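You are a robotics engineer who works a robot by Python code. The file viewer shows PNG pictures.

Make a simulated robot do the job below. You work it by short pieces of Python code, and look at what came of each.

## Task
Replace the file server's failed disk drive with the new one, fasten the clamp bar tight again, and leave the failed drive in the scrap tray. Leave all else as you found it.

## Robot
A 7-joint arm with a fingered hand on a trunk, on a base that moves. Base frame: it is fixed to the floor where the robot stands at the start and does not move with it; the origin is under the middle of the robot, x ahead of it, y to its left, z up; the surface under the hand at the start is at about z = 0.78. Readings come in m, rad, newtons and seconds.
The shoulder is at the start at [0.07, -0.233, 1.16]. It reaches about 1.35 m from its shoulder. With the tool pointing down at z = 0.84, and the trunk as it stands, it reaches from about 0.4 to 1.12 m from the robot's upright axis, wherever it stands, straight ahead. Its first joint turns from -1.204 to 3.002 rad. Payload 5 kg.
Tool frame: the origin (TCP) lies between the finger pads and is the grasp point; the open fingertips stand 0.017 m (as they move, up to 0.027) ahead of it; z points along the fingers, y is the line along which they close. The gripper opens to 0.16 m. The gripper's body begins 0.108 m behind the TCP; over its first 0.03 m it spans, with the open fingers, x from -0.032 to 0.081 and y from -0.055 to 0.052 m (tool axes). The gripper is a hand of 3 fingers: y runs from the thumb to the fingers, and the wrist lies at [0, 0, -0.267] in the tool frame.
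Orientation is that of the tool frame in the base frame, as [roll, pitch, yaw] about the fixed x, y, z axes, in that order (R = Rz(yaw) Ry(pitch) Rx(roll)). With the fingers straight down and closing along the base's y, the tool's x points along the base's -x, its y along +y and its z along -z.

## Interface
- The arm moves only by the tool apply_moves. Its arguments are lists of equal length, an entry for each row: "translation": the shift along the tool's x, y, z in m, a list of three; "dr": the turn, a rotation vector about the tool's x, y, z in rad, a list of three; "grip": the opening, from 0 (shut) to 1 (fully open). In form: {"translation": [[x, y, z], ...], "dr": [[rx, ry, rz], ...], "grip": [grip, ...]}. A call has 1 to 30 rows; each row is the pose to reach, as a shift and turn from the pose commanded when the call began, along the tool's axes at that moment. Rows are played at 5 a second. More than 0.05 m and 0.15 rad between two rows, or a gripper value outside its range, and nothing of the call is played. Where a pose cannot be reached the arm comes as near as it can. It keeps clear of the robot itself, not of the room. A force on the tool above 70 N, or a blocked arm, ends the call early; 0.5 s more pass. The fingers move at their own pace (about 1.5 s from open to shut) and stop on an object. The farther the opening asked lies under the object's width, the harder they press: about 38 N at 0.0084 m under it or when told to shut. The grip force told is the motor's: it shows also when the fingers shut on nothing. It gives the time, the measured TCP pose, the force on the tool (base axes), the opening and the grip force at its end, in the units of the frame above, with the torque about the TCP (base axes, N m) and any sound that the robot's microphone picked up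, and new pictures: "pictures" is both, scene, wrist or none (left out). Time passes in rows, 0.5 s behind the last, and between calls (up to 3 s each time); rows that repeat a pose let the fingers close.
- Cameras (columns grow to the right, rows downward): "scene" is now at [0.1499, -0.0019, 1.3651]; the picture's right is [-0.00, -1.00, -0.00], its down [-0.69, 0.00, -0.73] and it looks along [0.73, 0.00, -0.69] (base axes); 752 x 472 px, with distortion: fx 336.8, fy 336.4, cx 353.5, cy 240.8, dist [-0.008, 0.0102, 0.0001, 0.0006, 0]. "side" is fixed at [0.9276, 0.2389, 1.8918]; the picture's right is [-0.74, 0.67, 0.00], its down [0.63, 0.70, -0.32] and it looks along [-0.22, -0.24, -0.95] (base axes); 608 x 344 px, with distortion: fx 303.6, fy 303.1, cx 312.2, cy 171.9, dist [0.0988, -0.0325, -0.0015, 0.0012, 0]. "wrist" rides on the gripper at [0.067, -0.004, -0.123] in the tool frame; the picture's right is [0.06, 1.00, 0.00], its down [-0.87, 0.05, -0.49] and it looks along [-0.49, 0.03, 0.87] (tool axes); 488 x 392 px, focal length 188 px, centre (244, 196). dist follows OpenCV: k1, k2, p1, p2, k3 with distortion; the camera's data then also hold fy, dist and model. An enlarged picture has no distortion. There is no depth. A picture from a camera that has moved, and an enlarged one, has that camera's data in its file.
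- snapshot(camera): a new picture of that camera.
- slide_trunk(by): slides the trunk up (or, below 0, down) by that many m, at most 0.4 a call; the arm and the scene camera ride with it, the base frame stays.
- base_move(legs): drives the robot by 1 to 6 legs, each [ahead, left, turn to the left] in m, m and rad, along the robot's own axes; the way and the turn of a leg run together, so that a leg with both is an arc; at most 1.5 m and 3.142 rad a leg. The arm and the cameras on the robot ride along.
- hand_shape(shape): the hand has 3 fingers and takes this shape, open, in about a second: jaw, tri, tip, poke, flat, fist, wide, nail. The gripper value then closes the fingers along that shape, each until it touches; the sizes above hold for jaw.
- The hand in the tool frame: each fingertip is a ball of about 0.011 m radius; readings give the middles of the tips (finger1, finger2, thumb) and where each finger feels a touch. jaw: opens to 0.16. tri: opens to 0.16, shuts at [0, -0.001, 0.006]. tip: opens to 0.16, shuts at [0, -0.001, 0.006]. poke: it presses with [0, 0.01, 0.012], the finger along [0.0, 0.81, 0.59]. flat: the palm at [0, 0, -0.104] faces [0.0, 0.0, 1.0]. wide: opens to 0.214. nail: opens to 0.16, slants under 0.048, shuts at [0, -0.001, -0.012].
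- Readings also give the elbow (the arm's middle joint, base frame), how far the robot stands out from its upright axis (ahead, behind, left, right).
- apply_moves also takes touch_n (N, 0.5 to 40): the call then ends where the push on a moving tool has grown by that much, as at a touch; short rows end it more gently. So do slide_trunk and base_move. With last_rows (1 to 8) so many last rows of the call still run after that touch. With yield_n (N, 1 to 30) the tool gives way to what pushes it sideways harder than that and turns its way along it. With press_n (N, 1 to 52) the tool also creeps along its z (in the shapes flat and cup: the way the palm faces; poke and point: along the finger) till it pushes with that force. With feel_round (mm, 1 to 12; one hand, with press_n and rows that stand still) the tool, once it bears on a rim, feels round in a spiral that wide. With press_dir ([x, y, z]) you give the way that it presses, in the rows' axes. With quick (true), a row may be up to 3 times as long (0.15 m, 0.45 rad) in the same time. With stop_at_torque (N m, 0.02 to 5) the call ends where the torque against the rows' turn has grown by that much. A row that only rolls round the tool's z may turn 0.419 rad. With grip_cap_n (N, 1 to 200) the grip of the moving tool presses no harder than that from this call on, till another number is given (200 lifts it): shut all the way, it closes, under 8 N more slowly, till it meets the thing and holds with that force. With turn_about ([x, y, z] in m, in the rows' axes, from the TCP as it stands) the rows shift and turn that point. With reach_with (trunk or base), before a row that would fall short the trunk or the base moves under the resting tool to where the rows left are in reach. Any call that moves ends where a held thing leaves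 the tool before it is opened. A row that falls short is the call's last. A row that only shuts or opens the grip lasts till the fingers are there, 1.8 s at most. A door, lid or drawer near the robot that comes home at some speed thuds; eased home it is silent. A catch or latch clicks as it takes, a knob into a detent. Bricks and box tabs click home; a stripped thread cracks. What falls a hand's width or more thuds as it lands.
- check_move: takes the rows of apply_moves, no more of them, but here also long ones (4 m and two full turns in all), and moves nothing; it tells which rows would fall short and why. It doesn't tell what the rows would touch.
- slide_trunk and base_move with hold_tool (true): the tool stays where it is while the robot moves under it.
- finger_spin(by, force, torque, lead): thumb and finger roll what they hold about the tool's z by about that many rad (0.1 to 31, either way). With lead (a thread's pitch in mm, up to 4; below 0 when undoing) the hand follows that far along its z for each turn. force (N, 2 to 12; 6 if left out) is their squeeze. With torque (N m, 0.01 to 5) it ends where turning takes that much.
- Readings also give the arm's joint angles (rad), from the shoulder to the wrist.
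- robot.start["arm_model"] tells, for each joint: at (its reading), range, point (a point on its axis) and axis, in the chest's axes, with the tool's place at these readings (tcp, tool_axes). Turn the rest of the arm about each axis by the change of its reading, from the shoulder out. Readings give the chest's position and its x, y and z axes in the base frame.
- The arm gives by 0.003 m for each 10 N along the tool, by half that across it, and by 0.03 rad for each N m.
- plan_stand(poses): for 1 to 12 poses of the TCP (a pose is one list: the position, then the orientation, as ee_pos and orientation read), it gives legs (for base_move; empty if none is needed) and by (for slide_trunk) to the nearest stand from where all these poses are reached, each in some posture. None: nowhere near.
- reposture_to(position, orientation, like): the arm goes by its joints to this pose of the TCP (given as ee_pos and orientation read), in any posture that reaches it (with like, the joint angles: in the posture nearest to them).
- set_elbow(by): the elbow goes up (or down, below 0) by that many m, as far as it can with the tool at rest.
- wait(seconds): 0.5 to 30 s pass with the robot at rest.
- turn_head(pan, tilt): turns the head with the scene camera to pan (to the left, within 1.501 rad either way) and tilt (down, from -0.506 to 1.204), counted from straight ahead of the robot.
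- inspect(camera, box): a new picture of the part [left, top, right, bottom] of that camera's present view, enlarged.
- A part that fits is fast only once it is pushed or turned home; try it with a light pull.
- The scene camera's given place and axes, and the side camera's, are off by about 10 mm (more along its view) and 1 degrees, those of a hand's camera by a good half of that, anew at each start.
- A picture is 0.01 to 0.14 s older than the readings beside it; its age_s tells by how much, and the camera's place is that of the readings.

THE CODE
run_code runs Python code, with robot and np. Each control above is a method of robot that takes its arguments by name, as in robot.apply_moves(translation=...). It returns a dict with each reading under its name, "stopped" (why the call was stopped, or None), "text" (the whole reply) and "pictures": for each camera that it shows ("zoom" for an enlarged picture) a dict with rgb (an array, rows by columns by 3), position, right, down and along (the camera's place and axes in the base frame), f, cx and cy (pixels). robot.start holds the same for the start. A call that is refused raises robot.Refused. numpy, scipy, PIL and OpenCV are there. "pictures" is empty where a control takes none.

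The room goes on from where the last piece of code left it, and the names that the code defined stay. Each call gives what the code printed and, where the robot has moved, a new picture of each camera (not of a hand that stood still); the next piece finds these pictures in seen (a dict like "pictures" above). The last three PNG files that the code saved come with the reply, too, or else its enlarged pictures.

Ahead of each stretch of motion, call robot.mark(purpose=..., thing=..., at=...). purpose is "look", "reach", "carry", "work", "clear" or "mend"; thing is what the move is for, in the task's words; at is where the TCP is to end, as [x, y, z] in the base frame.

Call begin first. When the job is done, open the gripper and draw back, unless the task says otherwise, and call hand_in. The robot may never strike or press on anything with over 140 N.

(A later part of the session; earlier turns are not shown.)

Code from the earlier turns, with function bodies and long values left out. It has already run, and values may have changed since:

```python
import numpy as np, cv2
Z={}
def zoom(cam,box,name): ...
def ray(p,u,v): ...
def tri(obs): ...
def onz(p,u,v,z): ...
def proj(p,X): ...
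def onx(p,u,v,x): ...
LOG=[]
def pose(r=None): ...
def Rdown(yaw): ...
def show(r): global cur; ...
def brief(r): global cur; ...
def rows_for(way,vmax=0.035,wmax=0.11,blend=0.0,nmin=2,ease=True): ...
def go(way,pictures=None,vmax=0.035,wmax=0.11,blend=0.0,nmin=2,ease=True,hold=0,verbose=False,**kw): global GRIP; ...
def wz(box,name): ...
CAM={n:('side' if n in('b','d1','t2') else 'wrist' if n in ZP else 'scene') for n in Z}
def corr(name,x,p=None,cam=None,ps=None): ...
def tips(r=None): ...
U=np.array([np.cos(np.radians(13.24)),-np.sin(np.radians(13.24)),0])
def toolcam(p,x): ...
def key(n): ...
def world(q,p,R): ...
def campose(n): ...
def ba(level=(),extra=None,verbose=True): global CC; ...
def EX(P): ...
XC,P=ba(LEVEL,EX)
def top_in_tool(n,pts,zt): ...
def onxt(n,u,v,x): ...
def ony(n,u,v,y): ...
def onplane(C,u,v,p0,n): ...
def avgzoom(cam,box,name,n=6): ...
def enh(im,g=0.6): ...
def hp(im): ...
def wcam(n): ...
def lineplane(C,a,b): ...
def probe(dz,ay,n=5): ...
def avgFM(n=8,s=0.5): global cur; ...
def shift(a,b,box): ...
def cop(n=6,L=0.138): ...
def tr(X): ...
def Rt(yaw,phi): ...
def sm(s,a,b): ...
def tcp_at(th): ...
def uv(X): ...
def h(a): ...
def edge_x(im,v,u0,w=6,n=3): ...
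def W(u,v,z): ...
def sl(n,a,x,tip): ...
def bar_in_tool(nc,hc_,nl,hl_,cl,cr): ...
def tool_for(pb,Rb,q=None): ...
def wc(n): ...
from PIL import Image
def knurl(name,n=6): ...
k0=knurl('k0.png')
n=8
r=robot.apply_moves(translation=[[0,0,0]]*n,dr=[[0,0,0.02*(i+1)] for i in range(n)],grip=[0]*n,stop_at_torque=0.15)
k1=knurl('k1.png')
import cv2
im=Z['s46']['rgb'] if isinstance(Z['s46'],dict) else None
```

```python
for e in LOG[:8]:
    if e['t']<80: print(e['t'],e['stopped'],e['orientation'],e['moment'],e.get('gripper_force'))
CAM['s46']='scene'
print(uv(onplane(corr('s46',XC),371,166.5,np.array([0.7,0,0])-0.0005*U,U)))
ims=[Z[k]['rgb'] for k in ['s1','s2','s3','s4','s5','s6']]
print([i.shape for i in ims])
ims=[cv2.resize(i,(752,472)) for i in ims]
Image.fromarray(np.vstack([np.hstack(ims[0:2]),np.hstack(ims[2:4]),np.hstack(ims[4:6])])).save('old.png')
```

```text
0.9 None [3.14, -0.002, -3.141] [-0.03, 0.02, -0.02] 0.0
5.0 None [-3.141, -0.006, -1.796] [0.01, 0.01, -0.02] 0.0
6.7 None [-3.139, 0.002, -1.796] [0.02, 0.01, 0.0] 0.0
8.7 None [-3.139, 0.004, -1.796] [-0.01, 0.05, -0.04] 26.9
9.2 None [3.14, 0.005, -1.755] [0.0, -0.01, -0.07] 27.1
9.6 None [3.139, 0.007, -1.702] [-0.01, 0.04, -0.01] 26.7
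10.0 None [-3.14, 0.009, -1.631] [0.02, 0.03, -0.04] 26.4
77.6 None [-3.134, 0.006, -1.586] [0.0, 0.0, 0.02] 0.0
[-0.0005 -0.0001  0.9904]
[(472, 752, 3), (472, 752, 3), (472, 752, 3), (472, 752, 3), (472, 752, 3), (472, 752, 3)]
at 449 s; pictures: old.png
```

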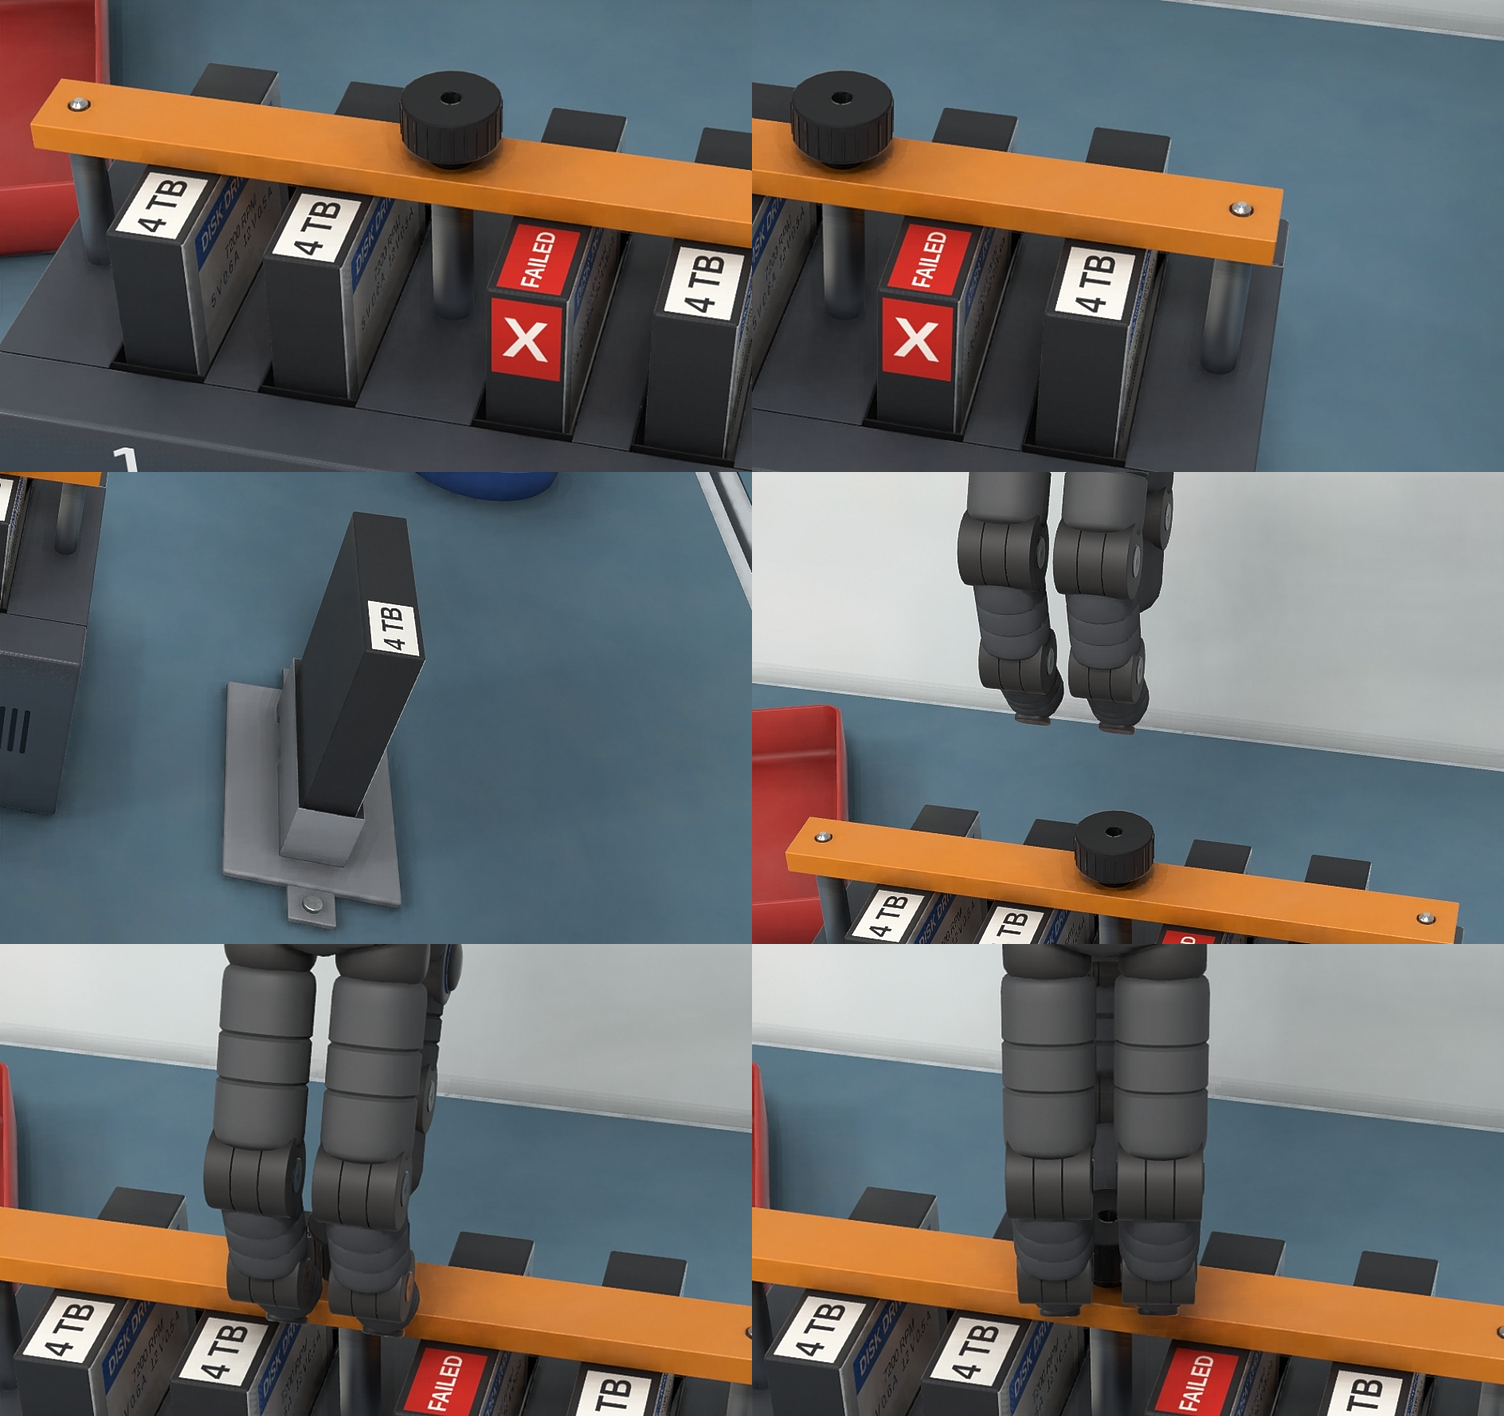

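```python
p,R=pose()
end=p+np.array([-0.02,0,0.18])
robot.mark(purpose='clear',thing='clamp nut',at=end.tolist())
r=robot.apply_moves(translation=[[0,0,0]]*3,dr=[[0,0,0]]*3,grip=[0.28]*3)
print(r['stopped'],r['finger_gap'],r['force'],r['moment'],r.get('touch'))
if r['finger_gap']>0.034:
    p,R=pose()
    zs=[0.006,0.018,0.036,0.06,0.088,0.116,0.142,0.162,0.175,0.18]
    tr=[(R.T@np.array([-0.02*max(0,(z-0.036))/0.144,0,z])).tolist() for z in zs]
    gs=[0.28,0.3,0.4,0.55,0.7,0.85,1,1,1,1]
    r=robot.apply_moves(translation=tr,dr=[[0,0,0]]*len(zs),grip=gs)
    print(r['text'])
    zoom('scene',[270,165,440,271],'f1'); zoom('scene',[310,160,390,230],'f2'); zoom('scene',[200,140,330,225],'f3')
```

```text
None 0.0446 [-0.6, 0.2, -0.2] [-0.01, -0.02, 0.01] None
t: 453.1
ee_pos: [0.6803, 0.0024, 1.1712]
orientation: [3.127, 0.0, 2.919]
force: [0.0, -0.6, 0.6]
moment: [-0.02, 0.02, 0.0]
finger_gap: 0.159
gripper_force: 0.0
shape: tip
fingertips: [[0.0153, 0.0901, 0.0059], [-0.0141, 0.0914, 0.0059], [0.0, -0.0926, 0.0043]]
joint angles: [2.473, 0.3, -2.033, 1.787, -1.216, 0.794, 1.656]
elbow: [0.4215, -0.3677, 1.5774]
joints allow a turn about the tool's z of: [1.396, -4.887]
trunk travel left (down, up): [-0.547, 0.393]
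robot x, y, heading: [0.0017, 0.0003, 0.001]
stands out: [0.738, 0.28, 0.28, 0.457]
chest position: [0.0051, -0.0014, 1.1569]
chest axes: [[1.0, 0.0, -0.0039], [0.0, 1.0, 0.0023], [0.0039, -0.0023, 1.0]]
head pan, tilt: [0.0, 0.754]
f1 1488.5 369.4 336.7 (472, 752, 3)
f2 2265.5 399.6 544.2 (472, 752, 3)
f3 1862.3 866.3 559.1 (472, 752, 3)
at 453 s; pictures: scene, wrist, side, f1.png, f2.png, f3.png
```

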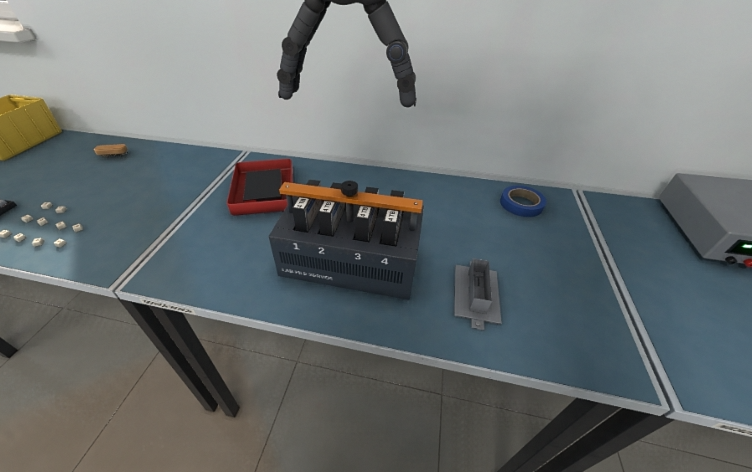

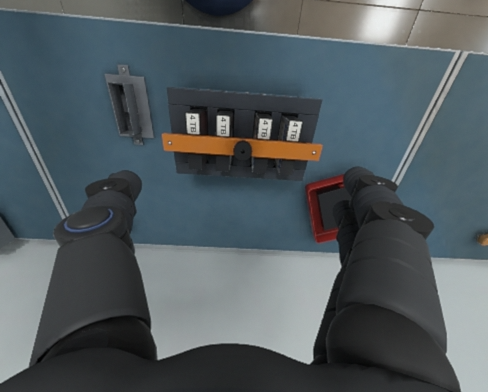

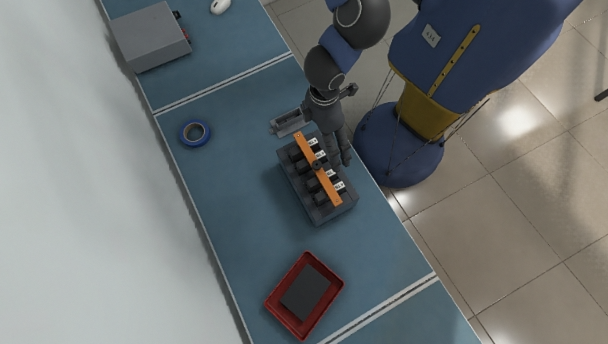

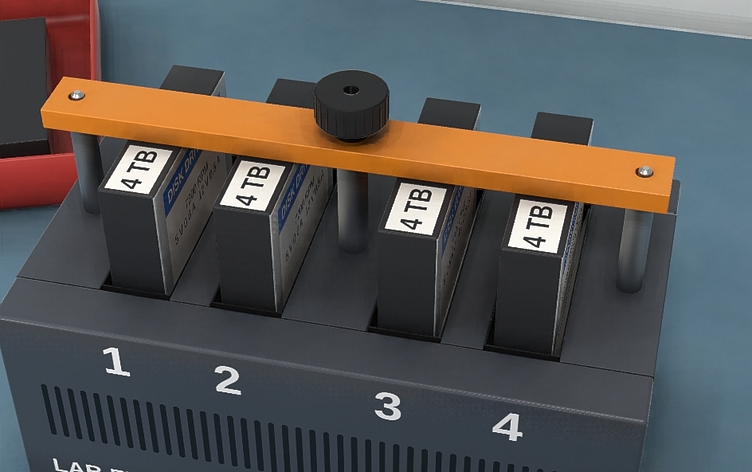

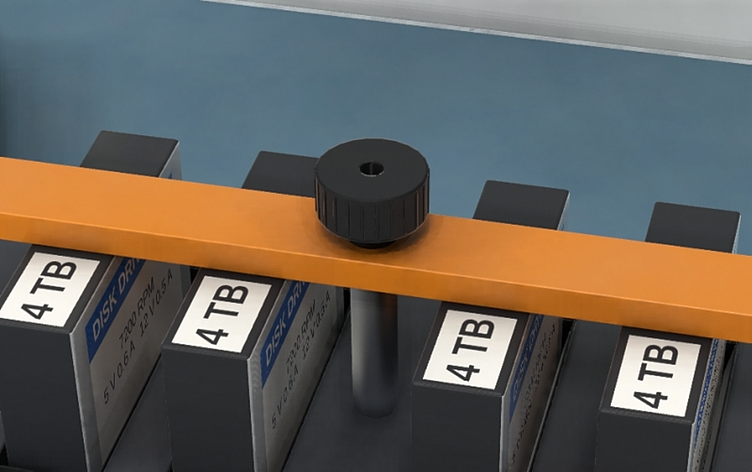

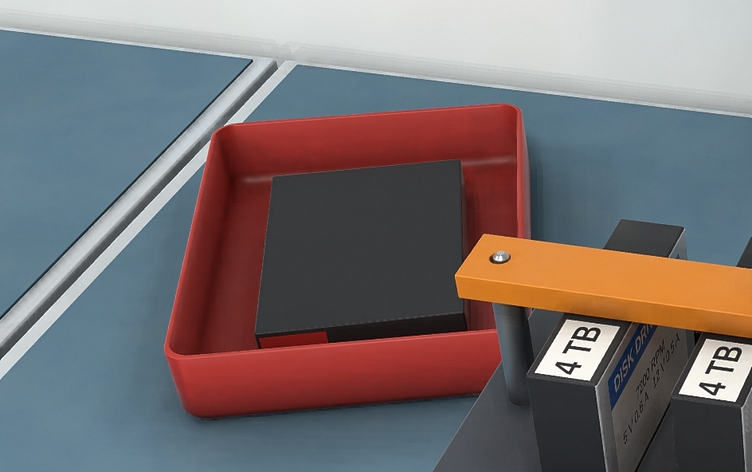

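```python
a=robot.start['pictures']; 
s=robot.snapshot(camera='scene')['pictures']['scene']['rgb']; d=robot.snapshot(camera='side')['pictures']['side']['rgb']
Image.fromarray(np.vstack([a['scene']['rgb'],s])).save('c1.png')
Image.fromarray(np.vstack([a['side']['rgb'],d])).resize((1064,1204)).save('c2.png')
CAM['f2']='scene'
print(uv(onplane(corr('f2',XC),372,168,np.array([0.7,0,0])-0.0005*U,U)))
```

```text
[-0.0005 -0.0001  0.9908]
at 453 s; pictures: c1.png, c2.png
```

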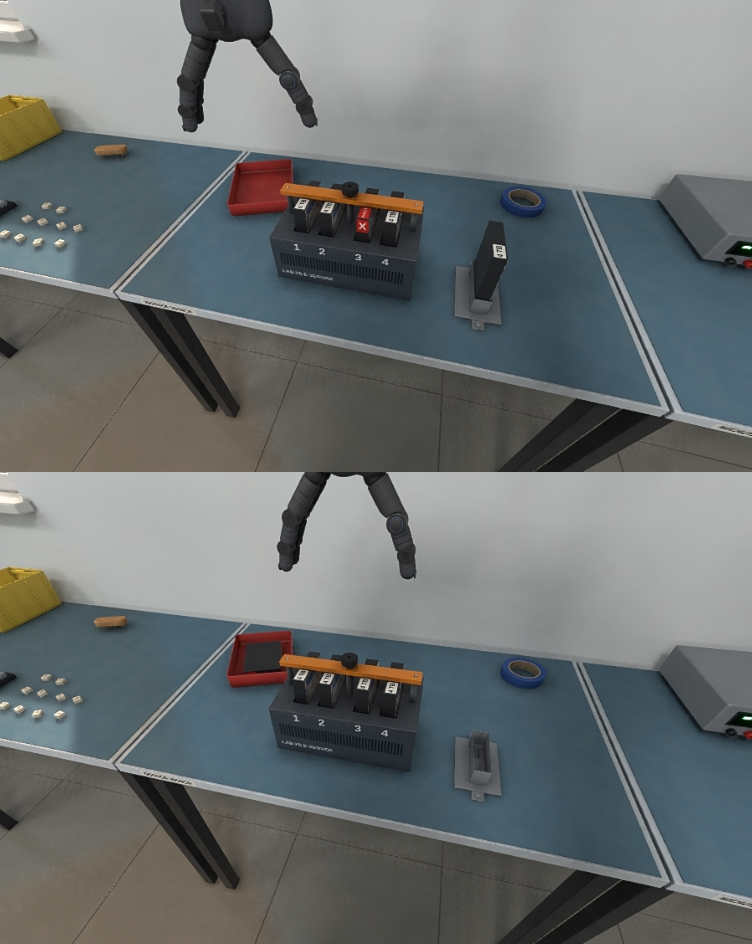

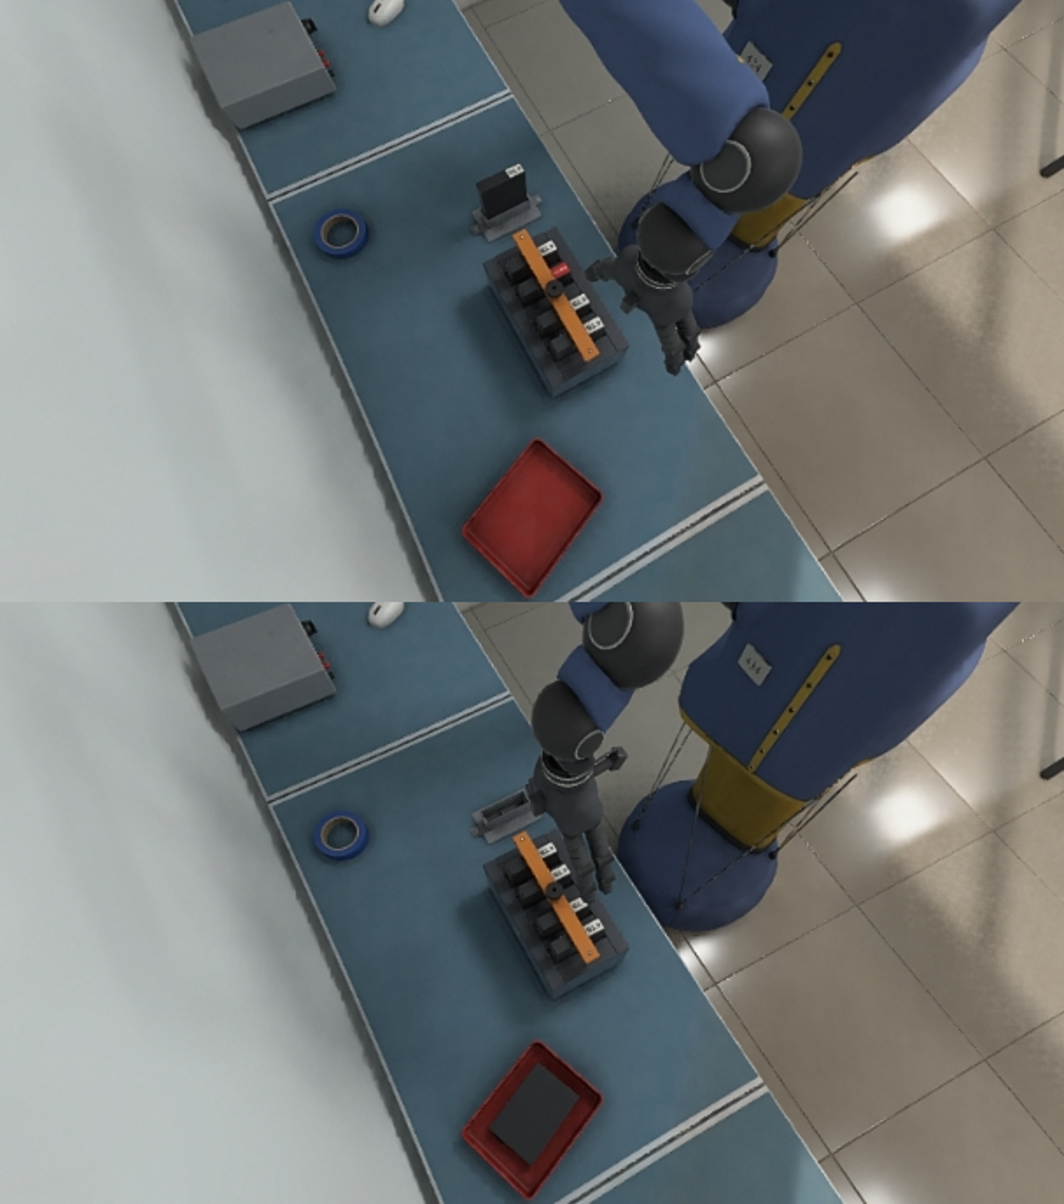

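Request:
hand_in()

```text
Handed in.
```

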